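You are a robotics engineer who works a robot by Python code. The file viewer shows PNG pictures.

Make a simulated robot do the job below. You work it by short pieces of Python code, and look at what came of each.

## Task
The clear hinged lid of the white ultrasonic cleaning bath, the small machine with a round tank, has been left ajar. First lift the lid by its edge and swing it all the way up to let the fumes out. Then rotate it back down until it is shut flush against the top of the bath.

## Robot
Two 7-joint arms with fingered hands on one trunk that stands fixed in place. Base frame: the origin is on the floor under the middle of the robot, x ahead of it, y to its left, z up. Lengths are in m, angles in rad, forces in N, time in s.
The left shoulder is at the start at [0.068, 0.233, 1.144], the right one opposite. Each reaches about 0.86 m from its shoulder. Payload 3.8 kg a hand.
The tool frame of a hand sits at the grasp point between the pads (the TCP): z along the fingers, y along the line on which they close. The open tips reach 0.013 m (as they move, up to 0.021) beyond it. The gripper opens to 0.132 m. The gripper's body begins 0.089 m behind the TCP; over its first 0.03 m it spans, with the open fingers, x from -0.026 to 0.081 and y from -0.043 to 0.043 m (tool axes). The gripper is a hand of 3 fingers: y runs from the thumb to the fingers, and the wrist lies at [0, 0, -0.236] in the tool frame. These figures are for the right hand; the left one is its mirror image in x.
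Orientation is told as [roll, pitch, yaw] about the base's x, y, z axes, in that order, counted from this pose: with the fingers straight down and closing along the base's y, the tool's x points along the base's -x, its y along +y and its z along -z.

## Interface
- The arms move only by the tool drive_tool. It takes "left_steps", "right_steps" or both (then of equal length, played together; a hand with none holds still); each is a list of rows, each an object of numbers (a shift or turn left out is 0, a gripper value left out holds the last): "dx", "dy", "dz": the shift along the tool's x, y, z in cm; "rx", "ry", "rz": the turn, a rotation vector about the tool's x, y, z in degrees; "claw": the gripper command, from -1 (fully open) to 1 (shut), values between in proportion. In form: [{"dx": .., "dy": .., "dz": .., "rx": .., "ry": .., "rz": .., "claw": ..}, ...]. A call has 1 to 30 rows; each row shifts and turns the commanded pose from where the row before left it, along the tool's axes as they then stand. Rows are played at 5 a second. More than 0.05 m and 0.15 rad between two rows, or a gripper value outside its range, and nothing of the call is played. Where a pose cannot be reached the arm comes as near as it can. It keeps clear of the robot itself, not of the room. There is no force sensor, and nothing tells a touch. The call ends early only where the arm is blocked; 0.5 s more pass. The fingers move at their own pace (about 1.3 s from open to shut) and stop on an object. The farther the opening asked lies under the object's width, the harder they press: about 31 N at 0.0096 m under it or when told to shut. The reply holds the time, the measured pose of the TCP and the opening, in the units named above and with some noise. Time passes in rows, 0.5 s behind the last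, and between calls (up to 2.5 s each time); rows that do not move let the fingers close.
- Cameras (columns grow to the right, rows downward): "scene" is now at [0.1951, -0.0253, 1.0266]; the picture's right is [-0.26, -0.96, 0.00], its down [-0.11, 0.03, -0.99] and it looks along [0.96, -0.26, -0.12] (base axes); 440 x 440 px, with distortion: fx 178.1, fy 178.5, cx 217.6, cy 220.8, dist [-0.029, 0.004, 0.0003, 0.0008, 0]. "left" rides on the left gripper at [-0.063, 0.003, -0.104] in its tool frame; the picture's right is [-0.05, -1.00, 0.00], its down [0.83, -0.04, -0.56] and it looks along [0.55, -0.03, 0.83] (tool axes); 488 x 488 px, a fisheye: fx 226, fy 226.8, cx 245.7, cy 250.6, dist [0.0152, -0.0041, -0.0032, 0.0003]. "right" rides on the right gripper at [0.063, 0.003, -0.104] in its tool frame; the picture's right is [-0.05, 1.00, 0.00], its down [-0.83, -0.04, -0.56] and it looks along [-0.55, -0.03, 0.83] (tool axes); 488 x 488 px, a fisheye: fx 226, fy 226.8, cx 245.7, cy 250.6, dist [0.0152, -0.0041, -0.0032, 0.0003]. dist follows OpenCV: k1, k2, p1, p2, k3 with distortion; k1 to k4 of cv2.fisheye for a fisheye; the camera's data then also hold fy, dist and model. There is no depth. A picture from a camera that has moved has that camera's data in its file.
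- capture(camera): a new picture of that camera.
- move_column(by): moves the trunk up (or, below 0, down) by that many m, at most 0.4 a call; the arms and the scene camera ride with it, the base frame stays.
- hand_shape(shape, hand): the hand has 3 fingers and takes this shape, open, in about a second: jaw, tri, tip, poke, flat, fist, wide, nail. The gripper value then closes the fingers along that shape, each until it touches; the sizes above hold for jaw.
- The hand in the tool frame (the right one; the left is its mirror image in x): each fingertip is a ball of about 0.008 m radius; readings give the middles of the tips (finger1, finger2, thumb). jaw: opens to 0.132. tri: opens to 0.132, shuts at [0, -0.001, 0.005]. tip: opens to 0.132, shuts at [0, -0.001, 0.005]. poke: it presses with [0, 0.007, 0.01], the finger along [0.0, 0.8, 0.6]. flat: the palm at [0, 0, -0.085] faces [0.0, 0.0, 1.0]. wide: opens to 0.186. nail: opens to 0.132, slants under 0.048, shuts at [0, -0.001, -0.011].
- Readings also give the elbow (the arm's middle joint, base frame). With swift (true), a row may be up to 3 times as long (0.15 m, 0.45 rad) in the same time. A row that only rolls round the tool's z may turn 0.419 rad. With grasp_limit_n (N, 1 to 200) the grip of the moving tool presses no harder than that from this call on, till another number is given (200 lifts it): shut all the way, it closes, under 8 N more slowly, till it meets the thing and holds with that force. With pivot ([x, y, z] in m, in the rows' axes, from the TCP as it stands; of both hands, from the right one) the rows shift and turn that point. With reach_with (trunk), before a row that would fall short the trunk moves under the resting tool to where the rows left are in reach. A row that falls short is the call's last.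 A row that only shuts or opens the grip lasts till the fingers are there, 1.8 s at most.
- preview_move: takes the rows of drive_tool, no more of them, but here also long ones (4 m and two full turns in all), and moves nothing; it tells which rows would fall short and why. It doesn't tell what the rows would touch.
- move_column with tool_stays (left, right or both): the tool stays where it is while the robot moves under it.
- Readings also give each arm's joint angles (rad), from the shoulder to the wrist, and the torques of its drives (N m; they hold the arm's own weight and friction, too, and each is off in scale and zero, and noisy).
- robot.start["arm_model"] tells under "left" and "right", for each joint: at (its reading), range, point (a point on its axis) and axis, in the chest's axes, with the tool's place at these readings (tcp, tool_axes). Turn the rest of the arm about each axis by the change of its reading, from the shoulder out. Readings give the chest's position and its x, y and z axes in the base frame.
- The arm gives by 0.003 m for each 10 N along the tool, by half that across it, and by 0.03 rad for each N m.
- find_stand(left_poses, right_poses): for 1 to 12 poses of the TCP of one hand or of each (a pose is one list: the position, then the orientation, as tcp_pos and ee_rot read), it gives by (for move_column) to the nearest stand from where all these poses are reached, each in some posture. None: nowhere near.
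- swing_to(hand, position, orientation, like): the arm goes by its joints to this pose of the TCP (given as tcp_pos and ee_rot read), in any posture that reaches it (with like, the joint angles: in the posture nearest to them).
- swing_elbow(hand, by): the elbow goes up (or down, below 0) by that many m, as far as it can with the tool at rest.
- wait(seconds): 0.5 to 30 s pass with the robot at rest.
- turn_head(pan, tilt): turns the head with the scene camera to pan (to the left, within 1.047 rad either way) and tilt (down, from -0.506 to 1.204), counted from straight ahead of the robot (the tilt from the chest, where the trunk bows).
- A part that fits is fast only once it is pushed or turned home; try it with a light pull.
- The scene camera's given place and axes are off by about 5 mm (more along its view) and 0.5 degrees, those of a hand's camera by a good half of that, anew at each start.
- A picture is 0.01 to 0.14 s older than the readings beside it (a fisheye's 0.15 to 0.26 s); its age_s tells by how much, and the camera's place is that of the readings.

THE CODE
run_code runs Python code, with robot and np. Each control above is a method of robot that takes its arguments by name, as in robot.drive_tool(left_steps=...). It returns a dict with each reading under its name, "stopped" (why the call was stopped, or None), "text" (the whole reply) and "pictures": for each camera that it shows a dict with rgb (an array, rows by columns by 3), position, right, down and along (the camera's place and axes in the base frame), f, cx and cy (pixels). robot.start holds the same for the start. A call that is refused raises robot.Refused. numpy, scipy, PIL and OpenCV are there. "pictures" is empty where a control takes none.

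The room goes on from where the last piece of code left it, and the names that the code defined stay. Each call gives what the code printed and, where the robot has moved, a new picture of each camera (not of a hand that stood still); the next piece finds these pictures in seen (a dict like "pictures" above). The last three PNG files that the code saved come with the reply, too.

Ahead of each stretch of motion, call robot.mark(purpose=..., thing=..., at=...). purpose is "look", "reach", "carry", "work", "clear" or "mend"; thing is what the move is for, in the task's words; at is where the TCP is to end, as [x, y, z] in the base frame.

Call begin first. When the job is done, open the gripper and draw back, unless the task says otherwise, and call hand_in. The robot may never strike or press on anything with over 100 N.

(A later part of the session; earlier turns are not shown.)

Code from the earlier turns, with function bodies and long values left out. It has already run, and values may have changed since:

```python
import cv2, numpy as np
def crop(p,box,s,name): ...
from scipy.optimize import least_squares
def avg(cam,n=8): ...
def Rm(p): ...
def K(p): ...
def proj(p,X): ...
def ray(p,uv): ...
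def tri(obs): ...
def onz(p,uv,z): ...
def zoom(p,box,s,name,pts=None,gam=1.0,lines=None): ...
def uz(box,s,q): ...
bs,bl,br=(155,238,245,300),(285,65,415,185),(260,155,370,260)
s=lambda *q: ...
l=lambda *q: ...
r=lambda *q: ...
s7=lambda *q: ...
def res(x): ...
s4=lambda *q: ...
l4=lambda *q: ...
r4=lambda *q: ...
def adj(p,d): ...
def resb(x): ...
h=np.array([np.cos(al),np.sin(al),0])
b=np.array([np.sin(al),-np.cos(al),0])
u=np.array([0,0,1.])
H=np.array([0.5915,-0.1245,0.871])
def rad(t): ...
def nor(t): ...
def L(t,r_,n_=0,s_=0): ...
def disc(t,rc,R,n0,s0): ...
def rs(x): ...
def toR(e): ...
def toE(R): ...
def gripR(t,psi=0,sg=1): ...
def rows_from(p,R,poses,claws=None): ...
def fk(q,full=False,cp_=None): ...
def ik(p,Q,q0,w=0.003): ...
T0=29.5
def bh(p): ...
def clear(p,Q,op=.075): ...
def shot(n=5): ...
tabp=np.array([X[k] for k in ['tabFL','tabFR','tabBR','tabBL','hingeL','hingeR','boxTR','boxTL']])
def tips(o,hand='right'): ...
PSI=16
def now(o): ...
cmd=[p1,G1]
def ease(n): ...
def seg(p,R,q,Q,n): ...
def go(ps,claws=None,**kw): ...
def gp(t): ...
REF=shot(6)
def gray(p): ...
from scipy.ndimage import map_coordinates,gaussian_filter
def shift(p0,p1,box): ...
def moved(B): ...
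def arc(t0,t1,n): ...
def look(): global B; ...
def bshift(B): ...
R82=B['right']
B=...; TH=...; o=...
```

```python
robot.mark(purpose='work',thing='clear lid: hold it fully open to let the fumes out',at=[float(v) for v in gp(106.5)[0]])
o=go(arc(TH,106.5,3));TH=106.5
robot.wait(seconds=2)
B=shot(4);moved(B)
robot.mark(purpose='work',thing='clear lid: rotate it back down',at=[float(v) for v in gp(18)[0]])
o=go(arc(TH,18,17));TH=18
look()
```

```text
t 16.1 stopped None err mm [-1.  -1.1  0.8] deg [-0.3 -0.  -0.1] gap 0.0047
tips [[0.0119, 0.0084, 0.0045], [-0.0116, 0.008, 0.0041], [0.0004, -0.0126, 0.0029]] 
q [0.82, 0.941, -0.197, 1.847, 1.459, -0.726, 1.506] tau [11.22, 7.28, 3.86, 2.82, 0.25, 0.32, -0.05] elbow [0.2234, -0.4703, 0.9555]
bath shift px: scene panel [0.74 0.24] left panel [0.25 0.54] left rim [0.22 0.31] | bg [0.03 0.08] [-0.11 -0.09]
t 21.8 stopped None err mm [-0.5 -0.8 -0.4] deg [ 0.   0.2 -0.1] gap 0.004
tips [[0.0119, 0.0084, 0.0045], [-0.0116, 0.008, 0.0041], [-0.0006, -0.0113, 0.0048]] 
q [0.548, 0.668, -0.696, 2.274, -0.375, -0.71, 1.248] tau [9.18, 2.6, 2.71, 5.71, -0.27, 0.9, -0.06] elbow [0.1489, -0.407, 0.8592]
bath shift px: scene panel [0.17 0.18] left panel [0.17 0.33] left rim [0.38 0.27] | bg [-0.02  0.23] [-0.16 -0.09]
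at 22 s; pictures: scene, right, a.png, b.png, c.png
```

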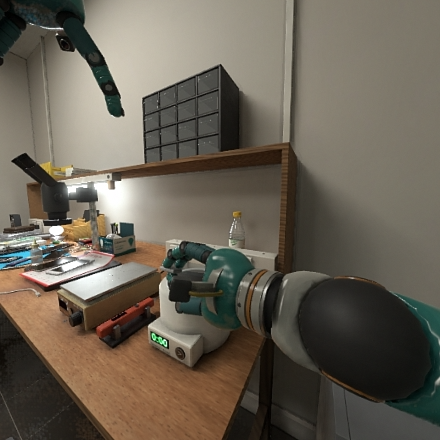

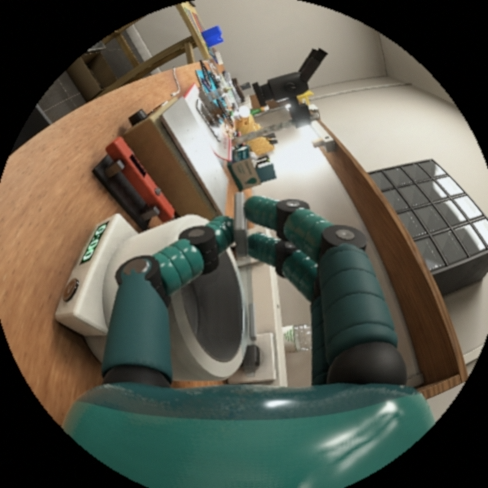

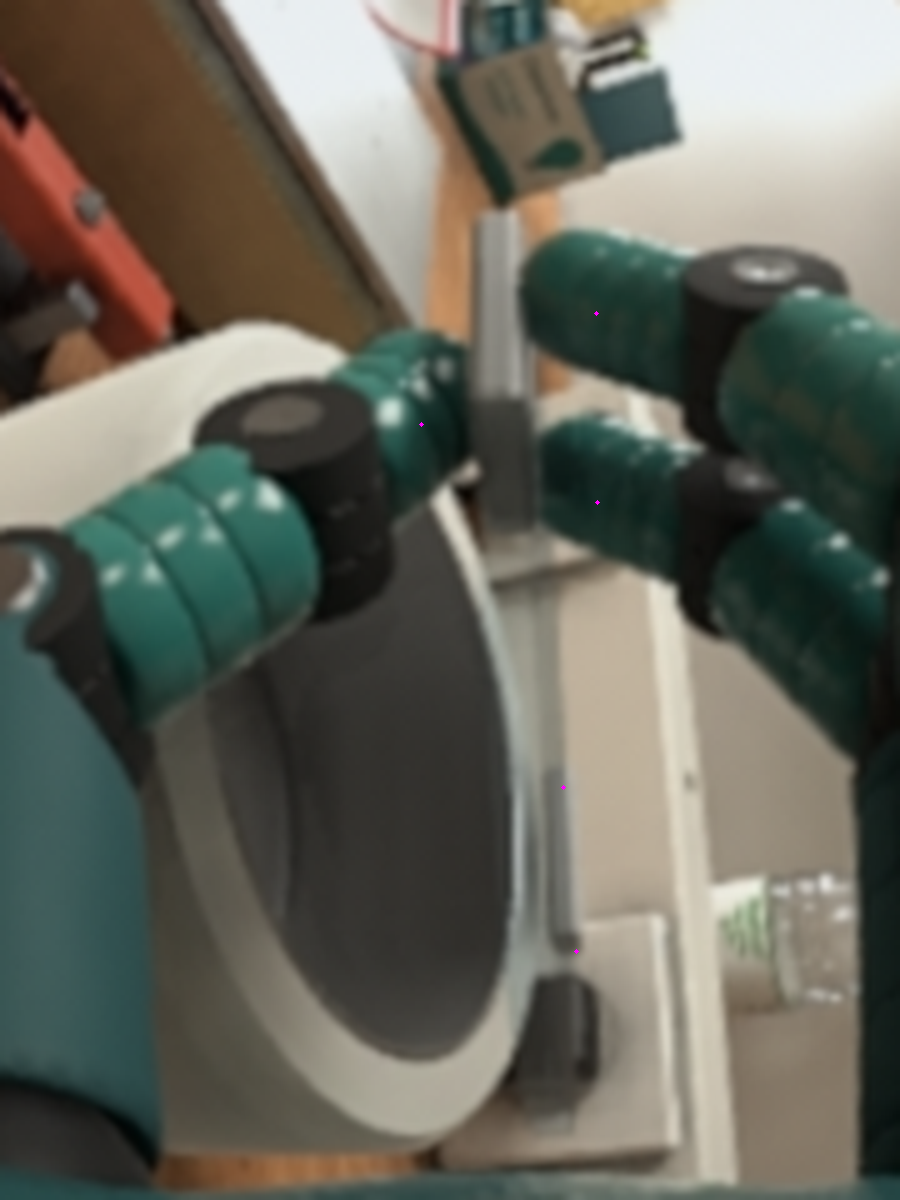

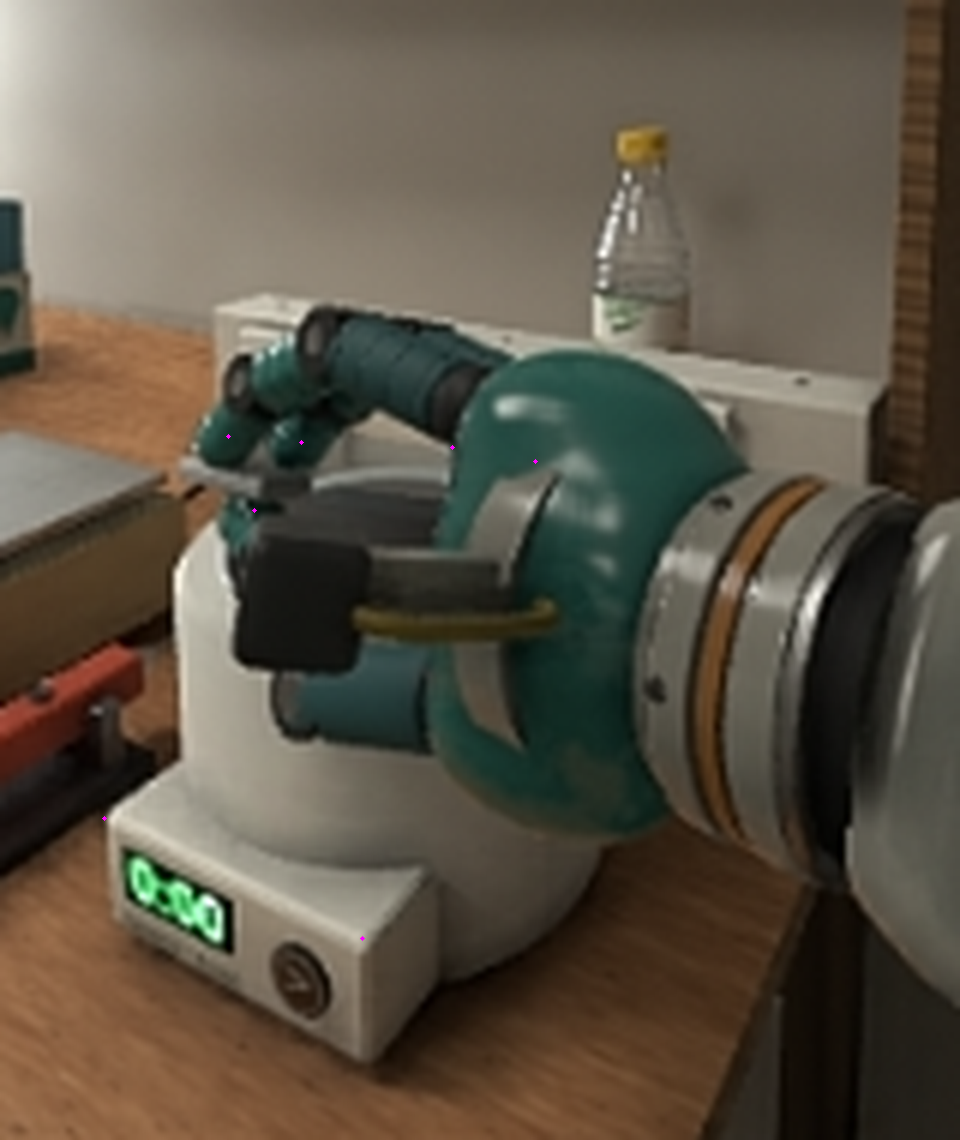

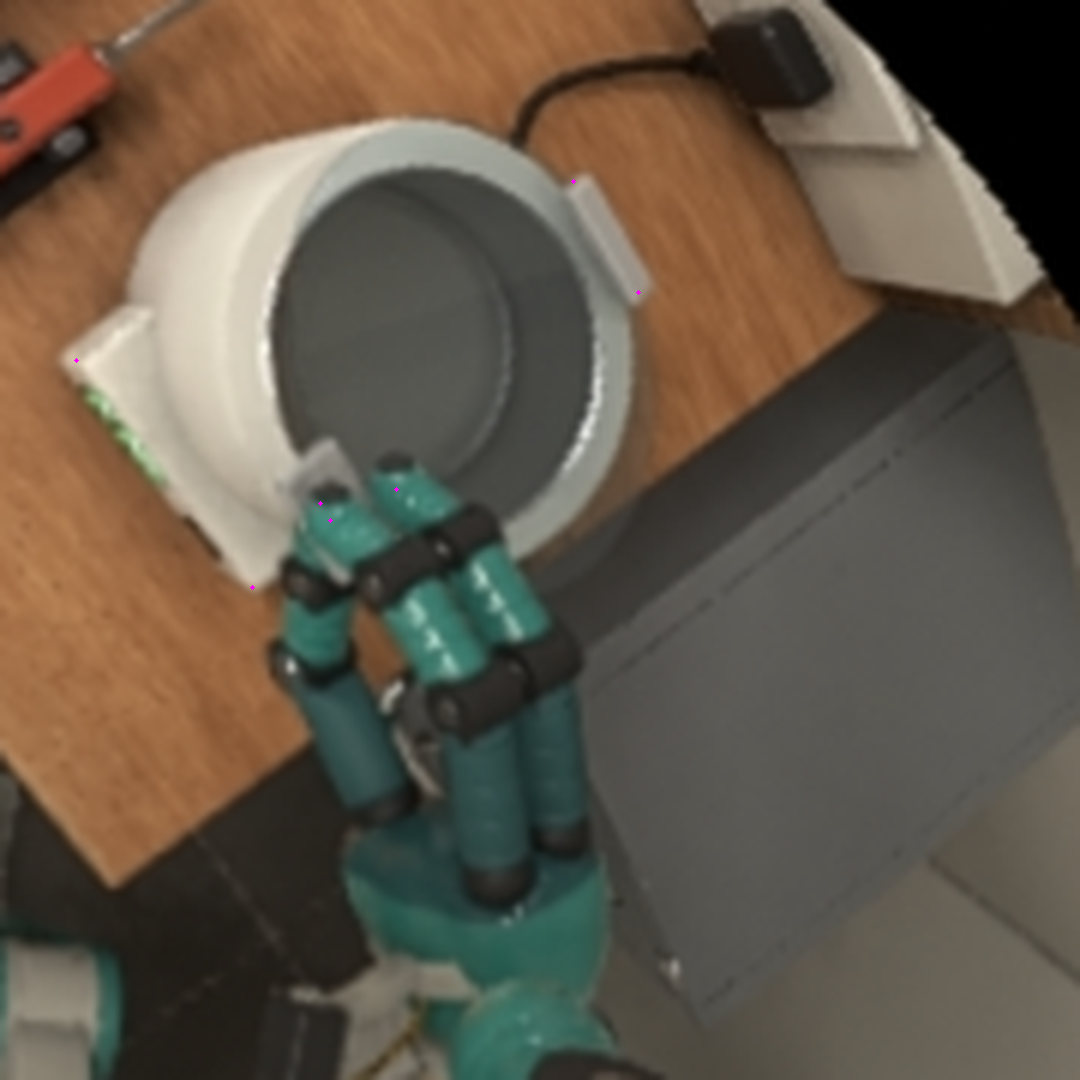

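```python
PHI=42;Gp=gripR(PHI,PSI);fo=np.array([-.012,.028,.005])
def fp(t,lift=0,r_=.134): return (L(t,r_,.008+lift,-.002)-Gp@fo,Gp)
p0,R0_=cmd
e1=fp(16,.003)
ps=[(p0+nor(18)*.001,R0_)]+seg(p0+nor(18)*.001,R0_,*e1,4)+[fp(t) for t in (12,8,4.5,2,.5)]
cl=[.4]*len(ps)
for p,Q in ps: print(bh(p),'thumb',bh(p+Q@np.array([0,-.03,.005])),'f2',bh(p+Q@fo))
robot.mark(purpose='work',thing='clear lid: push it shut from above',at=[float(v) for v in ps[-1][0]])
o=go(ps,cl)
if o:
    look();print([bh(x) for x in tips(o)])
    zoom(B['right'],(170,170,330,390),5,'a.png')
```

```text
[-0.131 -0.006  0.912] thumb [-0.139 -0.001  0.883] f2 [-0.11  -0.005  0.935]
[-0.135 -0.006  0.911] thumb [-0.146 -0.001  0.883] f2 [-0.113 -0.004  0.932]
[-0.142 -0.005  0.909] thumb [-0.156  0.     0.883] f2 [-0.117 -0.003  0.927]
[-0.149 -0.004  0.908] thumb [-0.167  0.001  0.883] f2 [-0.122 -0.002  0.922]
[-0.154 -0.003  0.906] thumb [-0.173  0.001  0.883] f2 [-0.126 -0.002  0.919]
[-0.158 -0.003  0.895] thumb [-0.177  0.001  0.871] f2 [-0.129 -0.002  0.907]
[-0.16  -0.003  0.885] thumb [-0.179  0.001  0.862] f2 [-0.132 -0.002  0.898]
[-0.161 -0.003  0.877] thumb [-0.18   0.001  0.854] f2 [-0.133 -0.002  0.889]
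[-0.162 -0.003  0.872] thumb [-0.181  0.001  0.848] f2 [-0.134 -0.002  0.884]
[-0.162 -0.003  0.868] thumb [-0.181  0.001  0.845] f2 [-0.134 -0.002  0.88 ]
t 24.2 stopped None err mm [-0.6 -0.7 -0.2] deg [-0.4 -0.  -0.1] gap 0.0389
tips [[0.0121, 0.027, 0.0045], [-0.0125, 0.0285, 0.0055], [0.0003, -0.0293, 0.0042]] 
q [0.459, 0.55, -0.682, 2.234, -0.253, -0.686, 1.421] tau [7.16, 1.97, 2.34, 5.59, -0.27, 0.63, 0.01] elbow [0.1209, -0.3833, 0.8361]
bath shift px: scene panel [-0.05 -0.26] left panel [0.1 0.7] left rim [0.39 0.16] | bg [0.02 0.32] [-0.09 -0.04]
[array([-0.152,  0.003,  0.895]), array([-0.133, -0.003,  0.88 ]), array([-0.181, -0.   ,  0.845])]
at 24 s; pictures: scene, right, b.png, c.png, a.png
```

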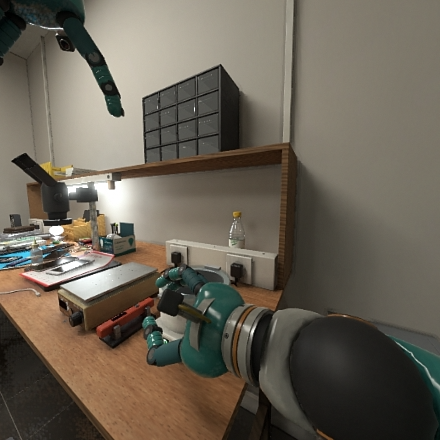

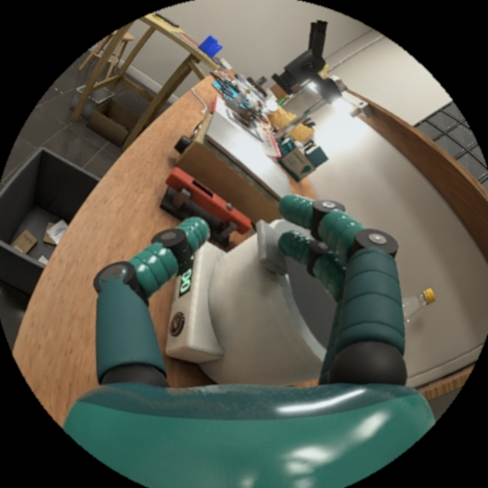

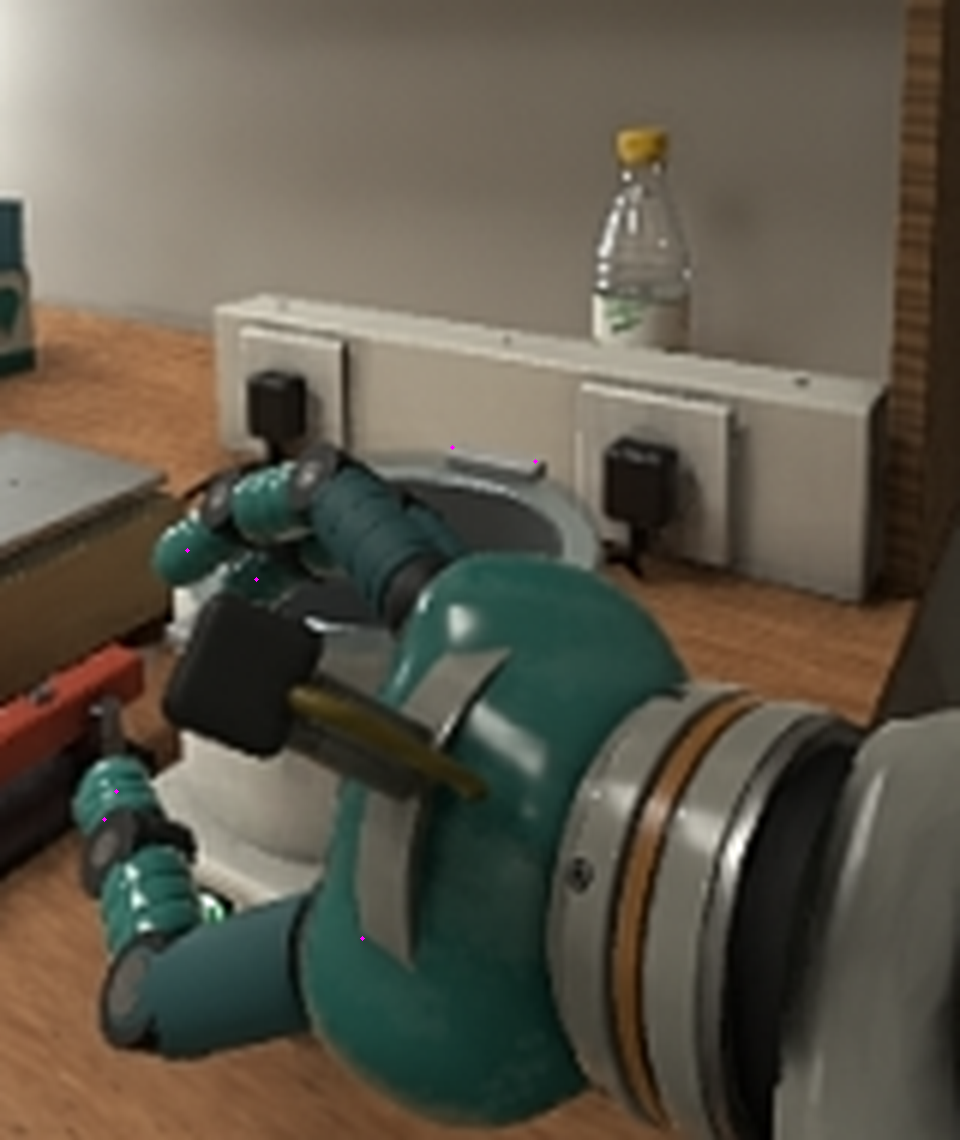

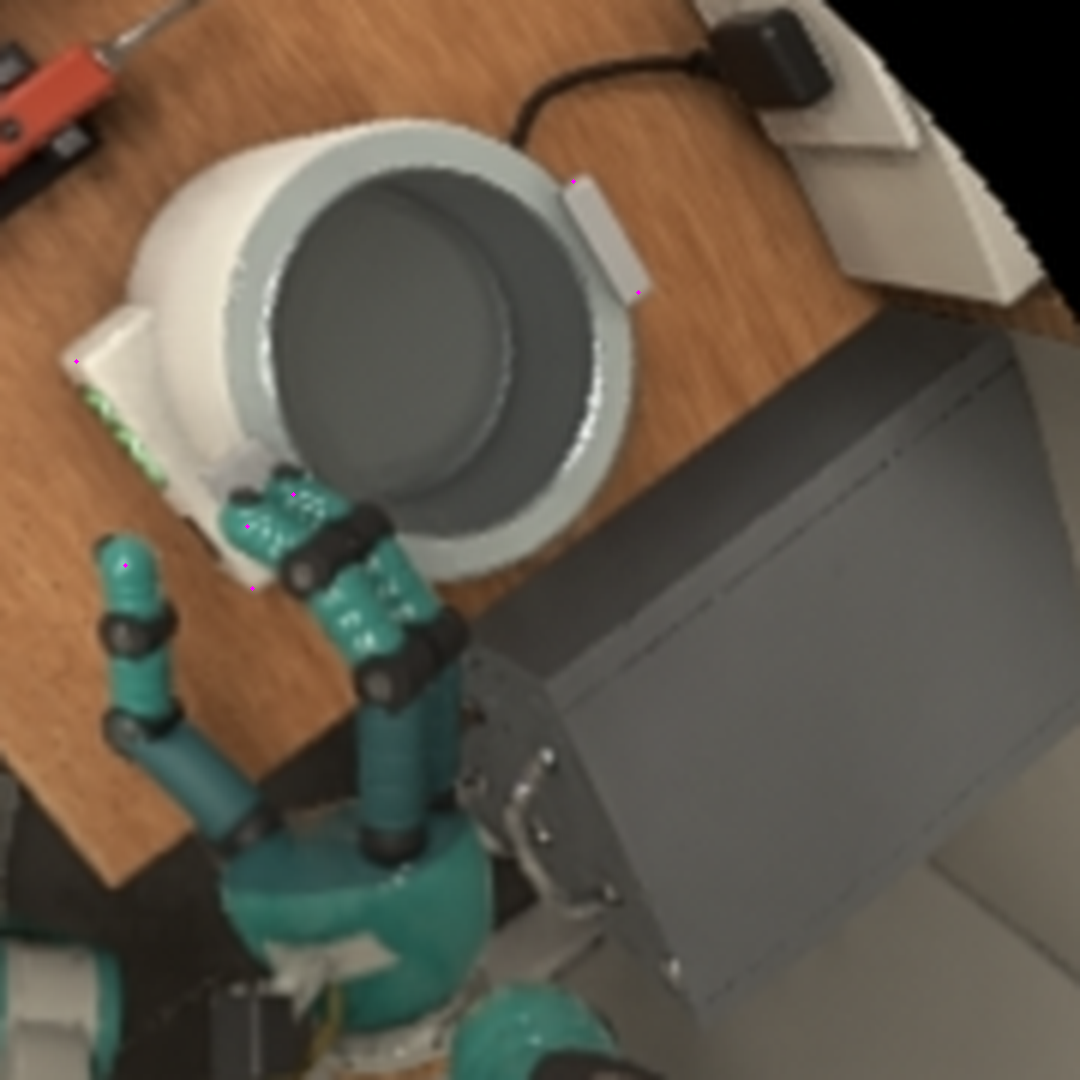

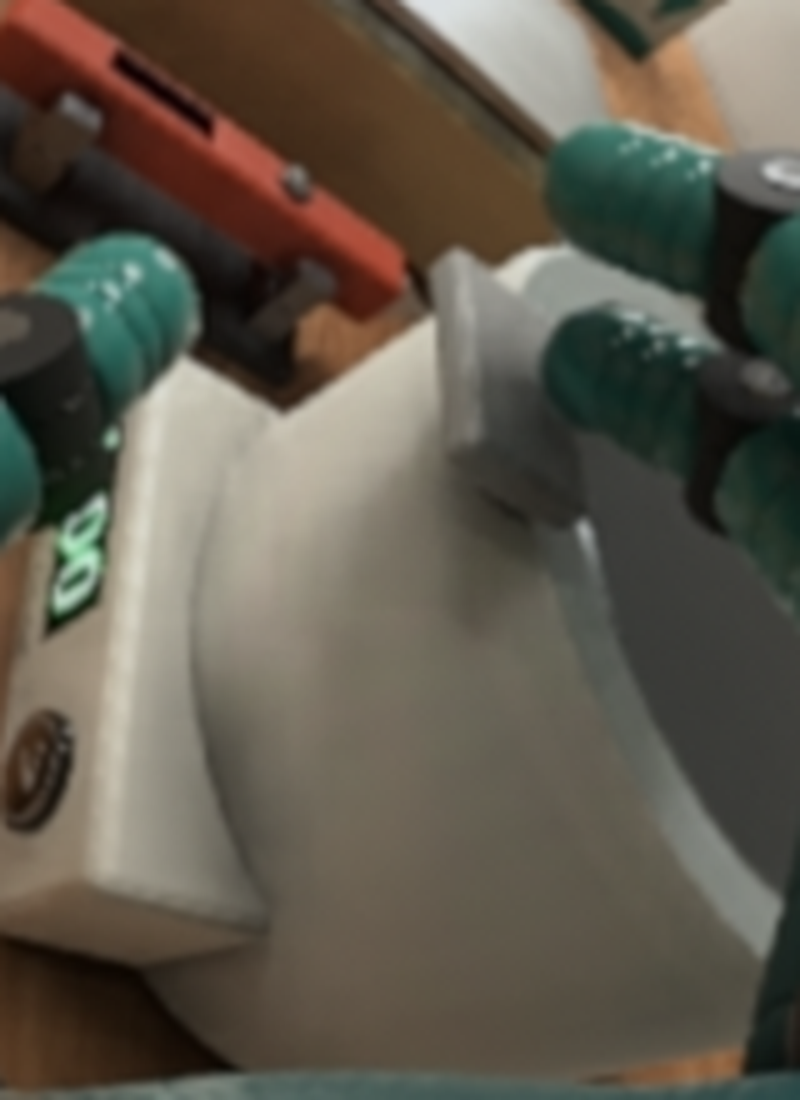

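```python
B0=B;p0=cmd[0].copy()
robot.mark(purpose='work',thing='clear lid: press it flush',at=[float(v) for v in p0-u*.004])
o=go([(p0-u*.002,Gp),(p0-u*.004,Gp)])
look();print([bh(x) for x in tips(o)])
print('hand cam: tab',shift(B0['right'],B['right'],(254,217,272,272)),'panel',shift(B0['right'],B['right'],(168,300,226,362)))
zoom(B['right'],(170,170,330,390),5,'a.png')
```

```text
t 25.3 stopped None err mm [-1.5  0.7  0.4] deg [-0.1 -0.  -0. ] gap 0.0395
tips [[0.0121, 0.027, 0.0045], [-0.012, 0.0294, 0.0052], [0.0003, -0.0293, 0.0042]] 
q [0.456, 0.548, -0.682, 2.225, -0.251, -0.677, 1.421] tau [5.96, 2.44, 2.68, 4.01, 0.01, 0.02, 0.09] elbow [0.1184, -0.3837, 0.8359]
bath shift px: scene panel [-0.04 -0.43] left panel [0.11 0.16] left rim [-0.56  0.45] | bg [0.05 0.32] [-0.11 -0.1 ]
[array([-0.153,  0.004,  0.891]), array([-0.135, -0.002,  0.878]), array([-0.183,  0.   ,  0.842])]
hand cam: tab [ 3.926 -2.139] panel [ 2.627 -0.671]
at 25 s; pictures: scene, right, b.png, c.png, a.png
```

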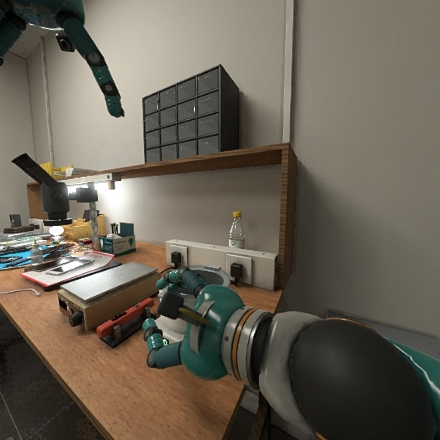

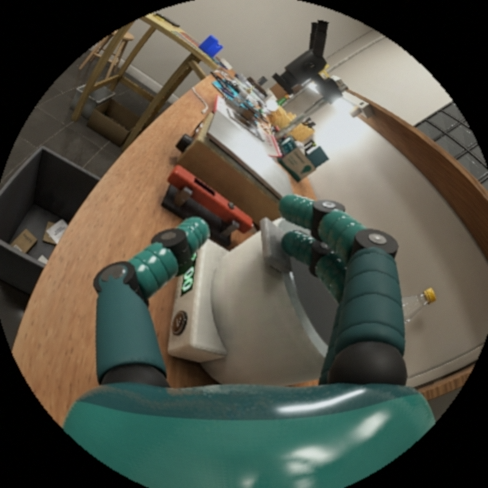

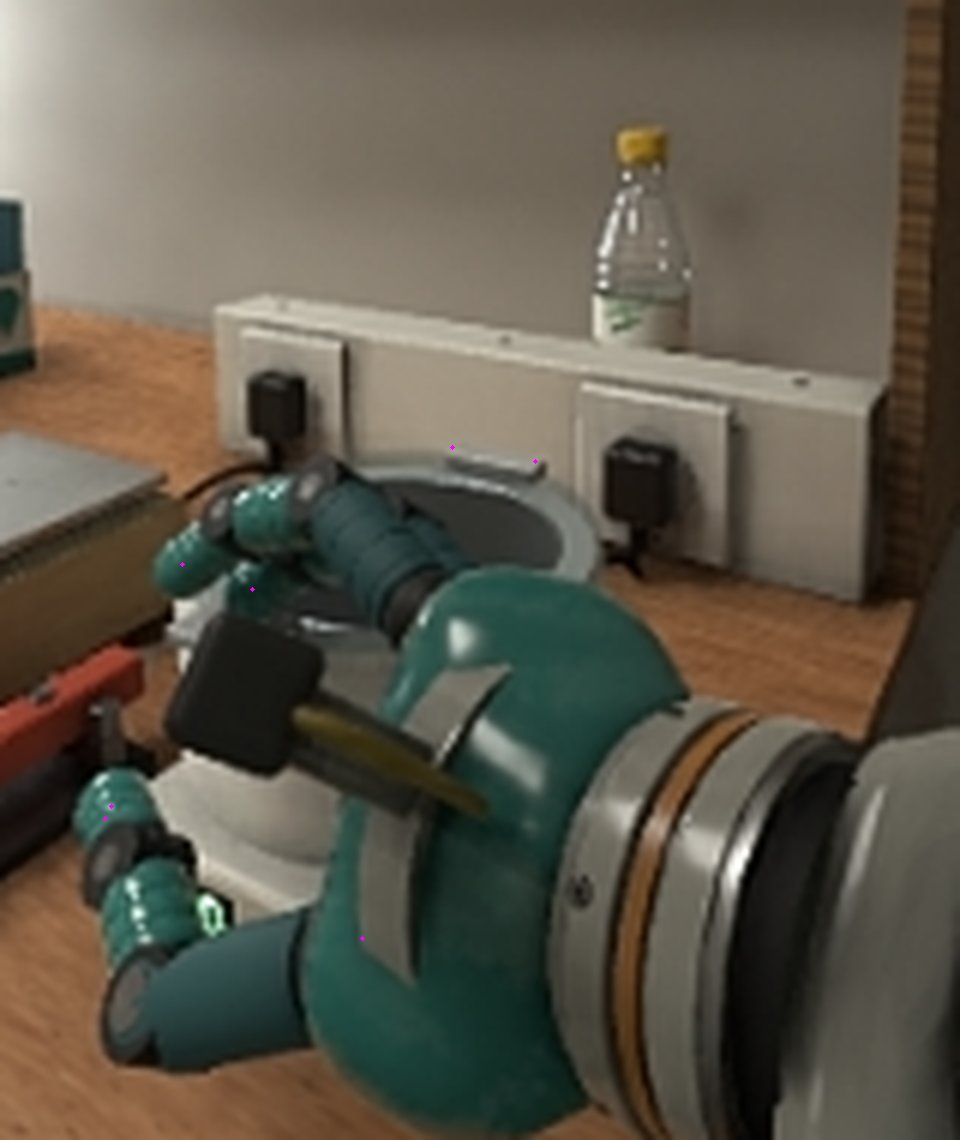

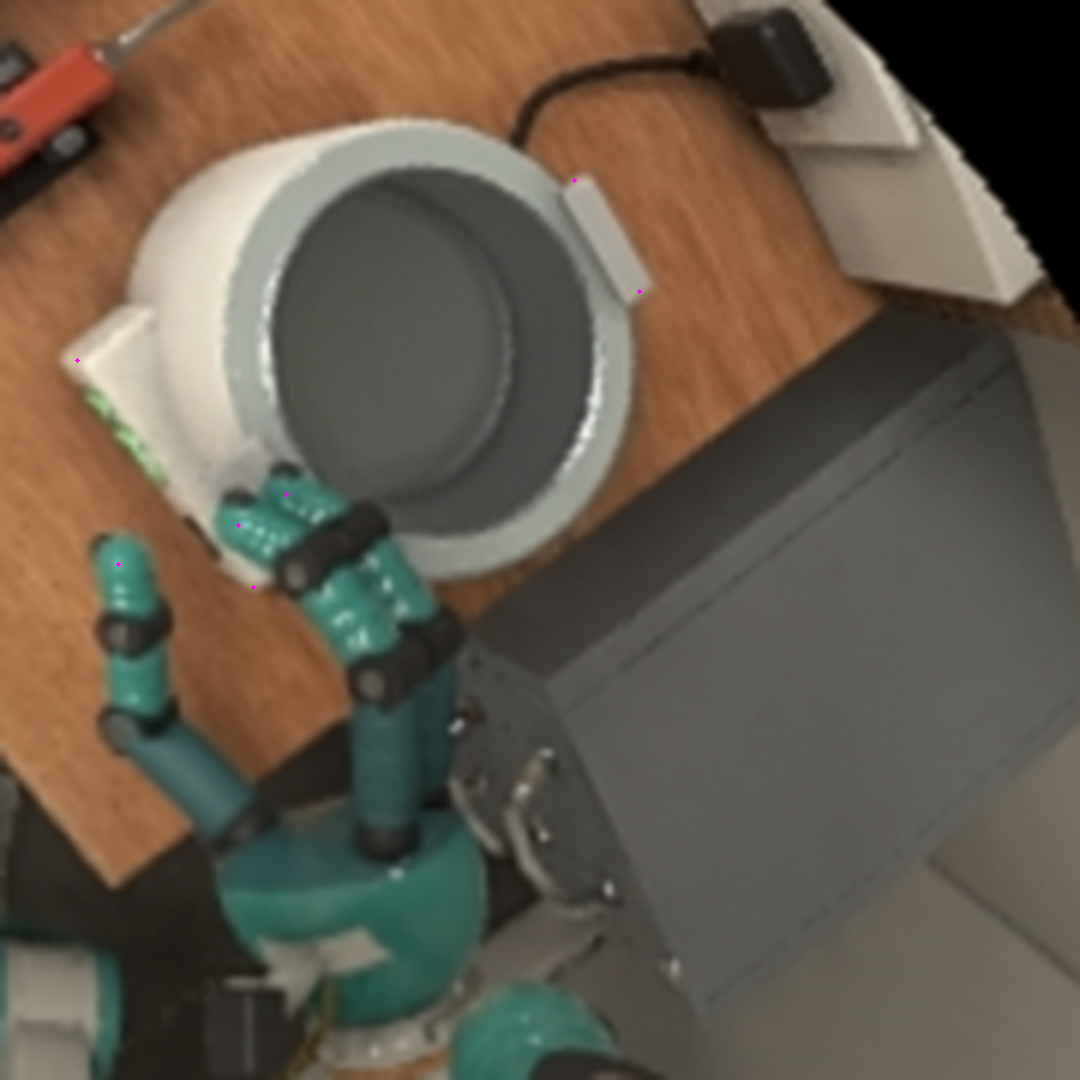

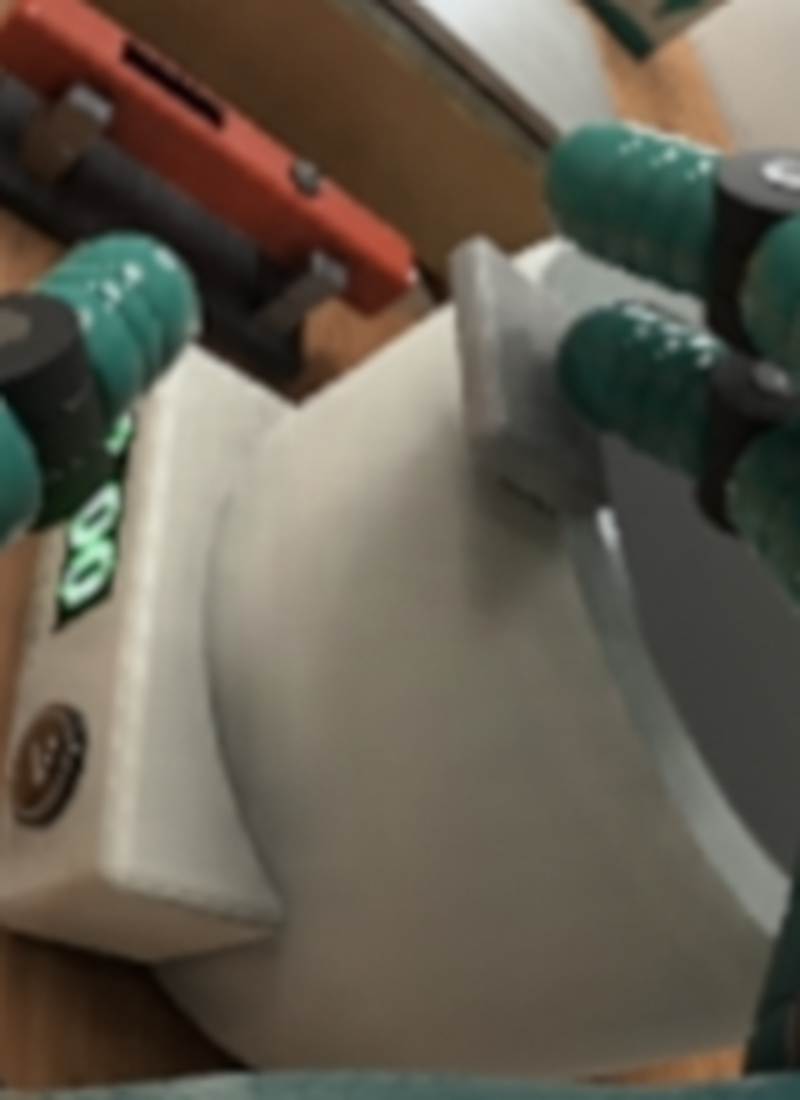

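```python
p0=cmd[0].copy()
pe=H-b*.115-h*.13;pe[2]=.965;Ge=gripR(PHI,0)
a1=p0+u*.012;a2=p0+u*.03-h*.012
ps=[(a1,Gp),(a2,Gp)]+seg(a2,Gp,pe,Ge,6)
cl=[.3,.1,-.2,-.5,-.8,-1,-1,-1]
robot.mark(purpose='clear',thing='clear lid',at=[float(v) for v in pe])
o=go(ps,cl)
if o:
    B=shot(6);moved(B)
    zoom(B['right'],(130,150,330,390),5,'a.png')
    zoom(B['scene'],(135,250,255,375),8,'b.png')
    zoom(B['left'],(285,65,415,185),8,'c.png')
```

```text
t 27.4 stopped None err mm [-0.3 -0.6  1.2] deg [0.  0.1 0.1] gap 0.1302
tips [[0.0119, 0.0738, 0.0049], [-0.0108, 0.0747, 0.0051], [0.0005, -0.0748, 0.0043]] 
q [0.127, 1.084, -0.241, 2.45, 0.077, -0.129, 1.546] tau [3.13, 6.32, 4.24, 3.81, -0.09, 0.67, -0.06] elbow [0.0447, -0.523, 0.9615]
bath shift px: scene panel [0.46 0.44] left panel [0.21 0.37] left rim [0.28 0.23] | bg [-0.    0.28] [-0.21 -0.17]
at 27 s; pictures: scene, right, a.png, b.png, c.png
```

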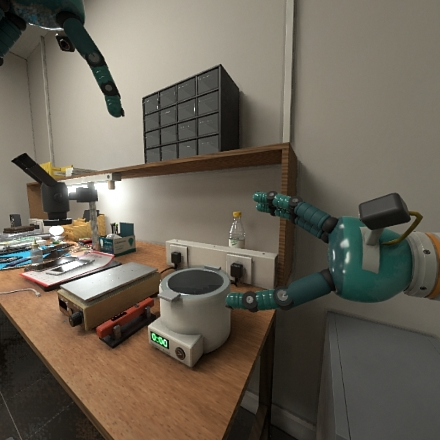

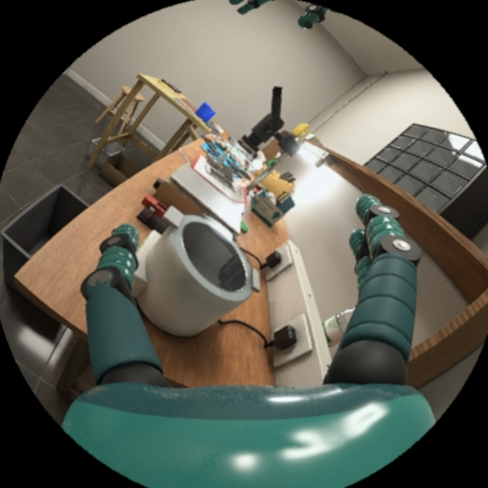

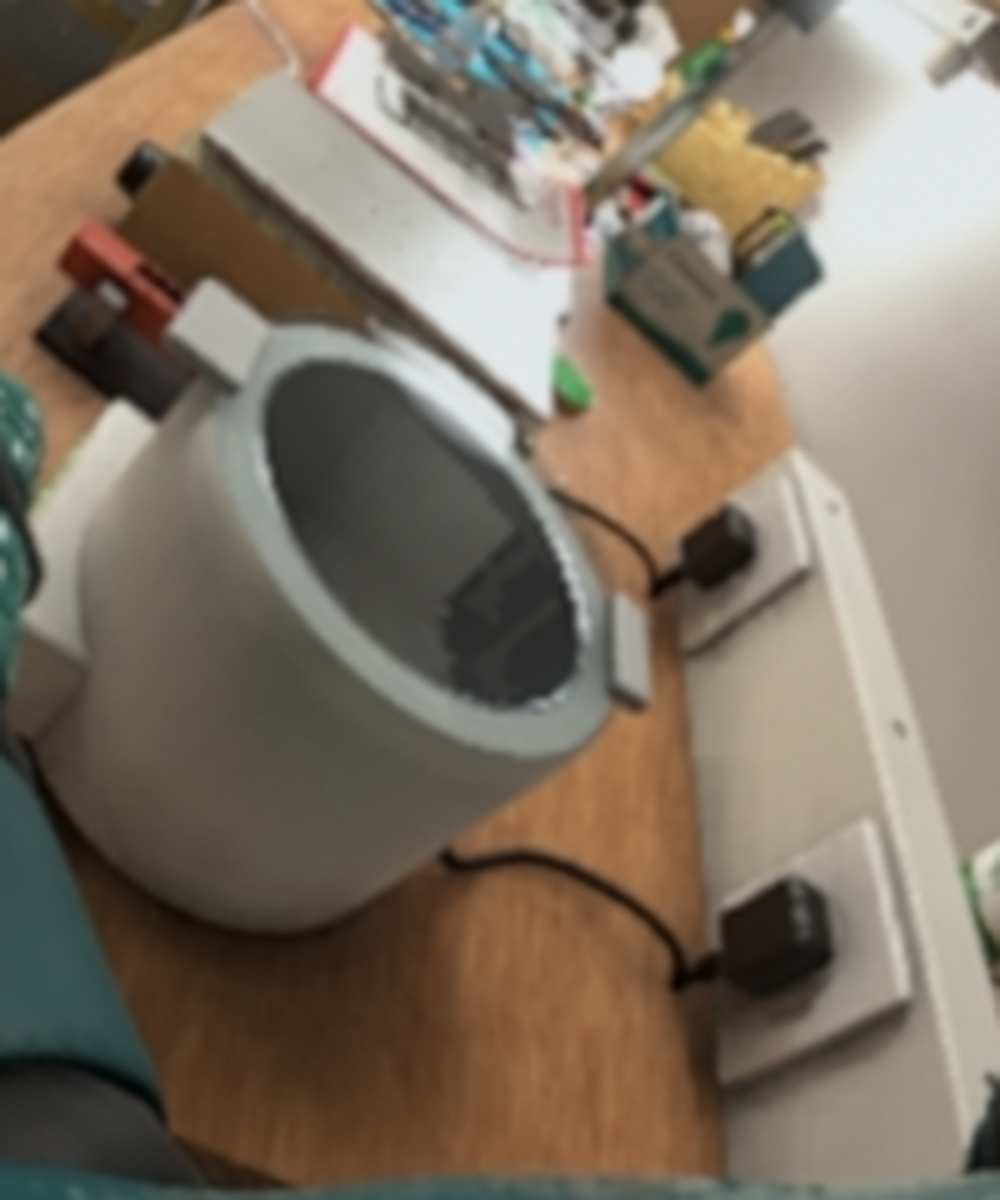

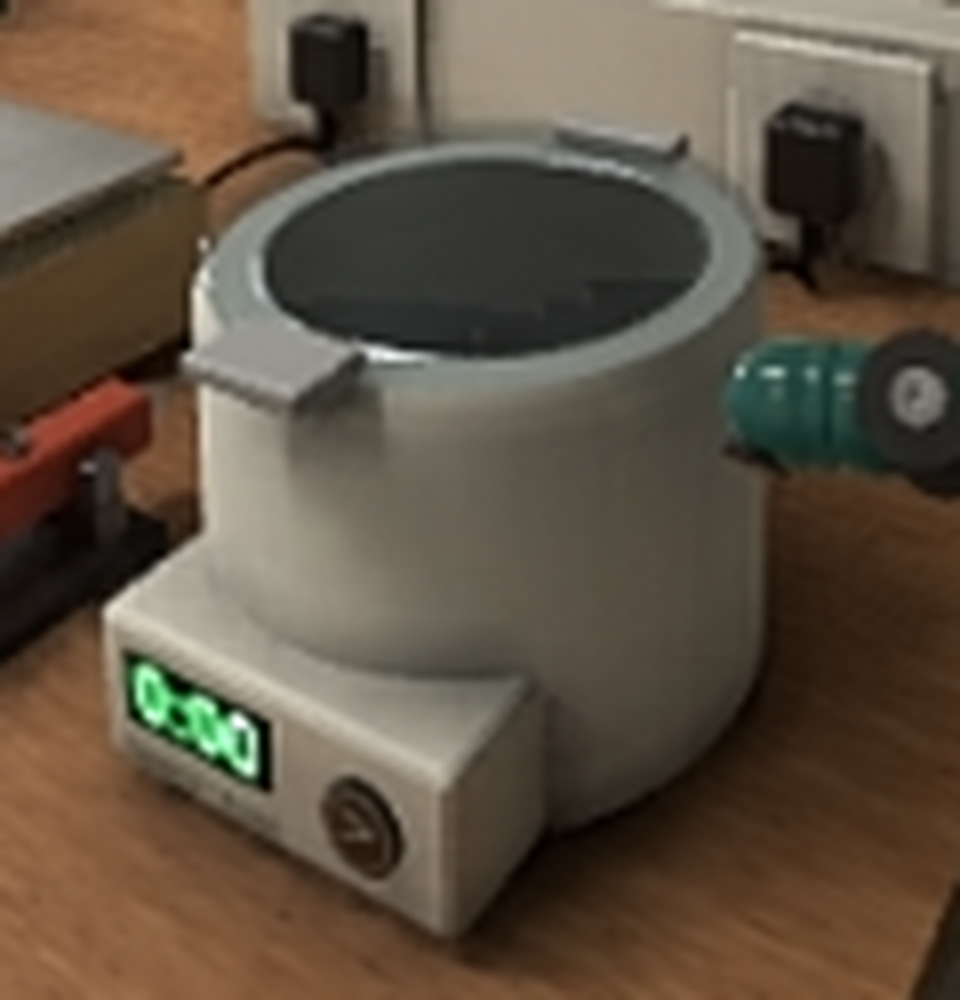

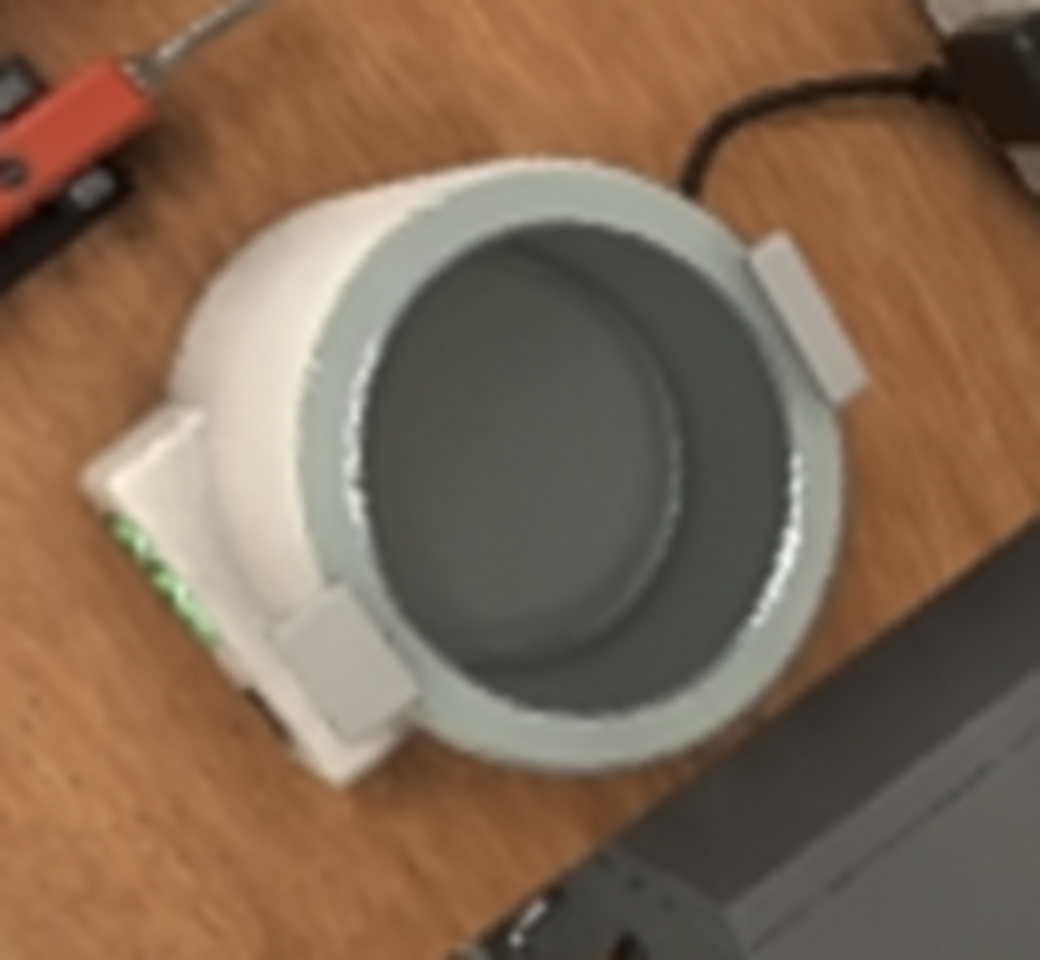

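```python
s_=lambda *q:(B['scene'],uz((135,250),8,q)); l_=lambda *q:(B['left'],uz(bl,8,q)); r_=lambda *q:(B['right'],uz((130,150),5,q))
for k,ob in {'tab front L':[s_(187,357),l_(278,640),r_(210,280)],'tab front R':[s_(292,395),l_(352,738),r_(168,332)],'tab back R':[s_(362,350),l_(418,690),r_(240,385)],'hinge R':[s_(686,135),l_(868,383),r_(648,700)]}.items():
    x,e=tri(ob);print(k,bh(x),np.abs(e).max())
```

```text
tab front L [-0.15   0.013  0.871] 0.8
tab front R [-0.15  -0.015  0.87 ] 0.9
tab back R [-0.13  -0.016  0.87 ] 0.8
hinge R [ 0.003 -0.02   0.873] 1.2
at 27 s; pictures: none, as the robot has not moved
```

Request:
hand_in()

```text
Handed in.
```

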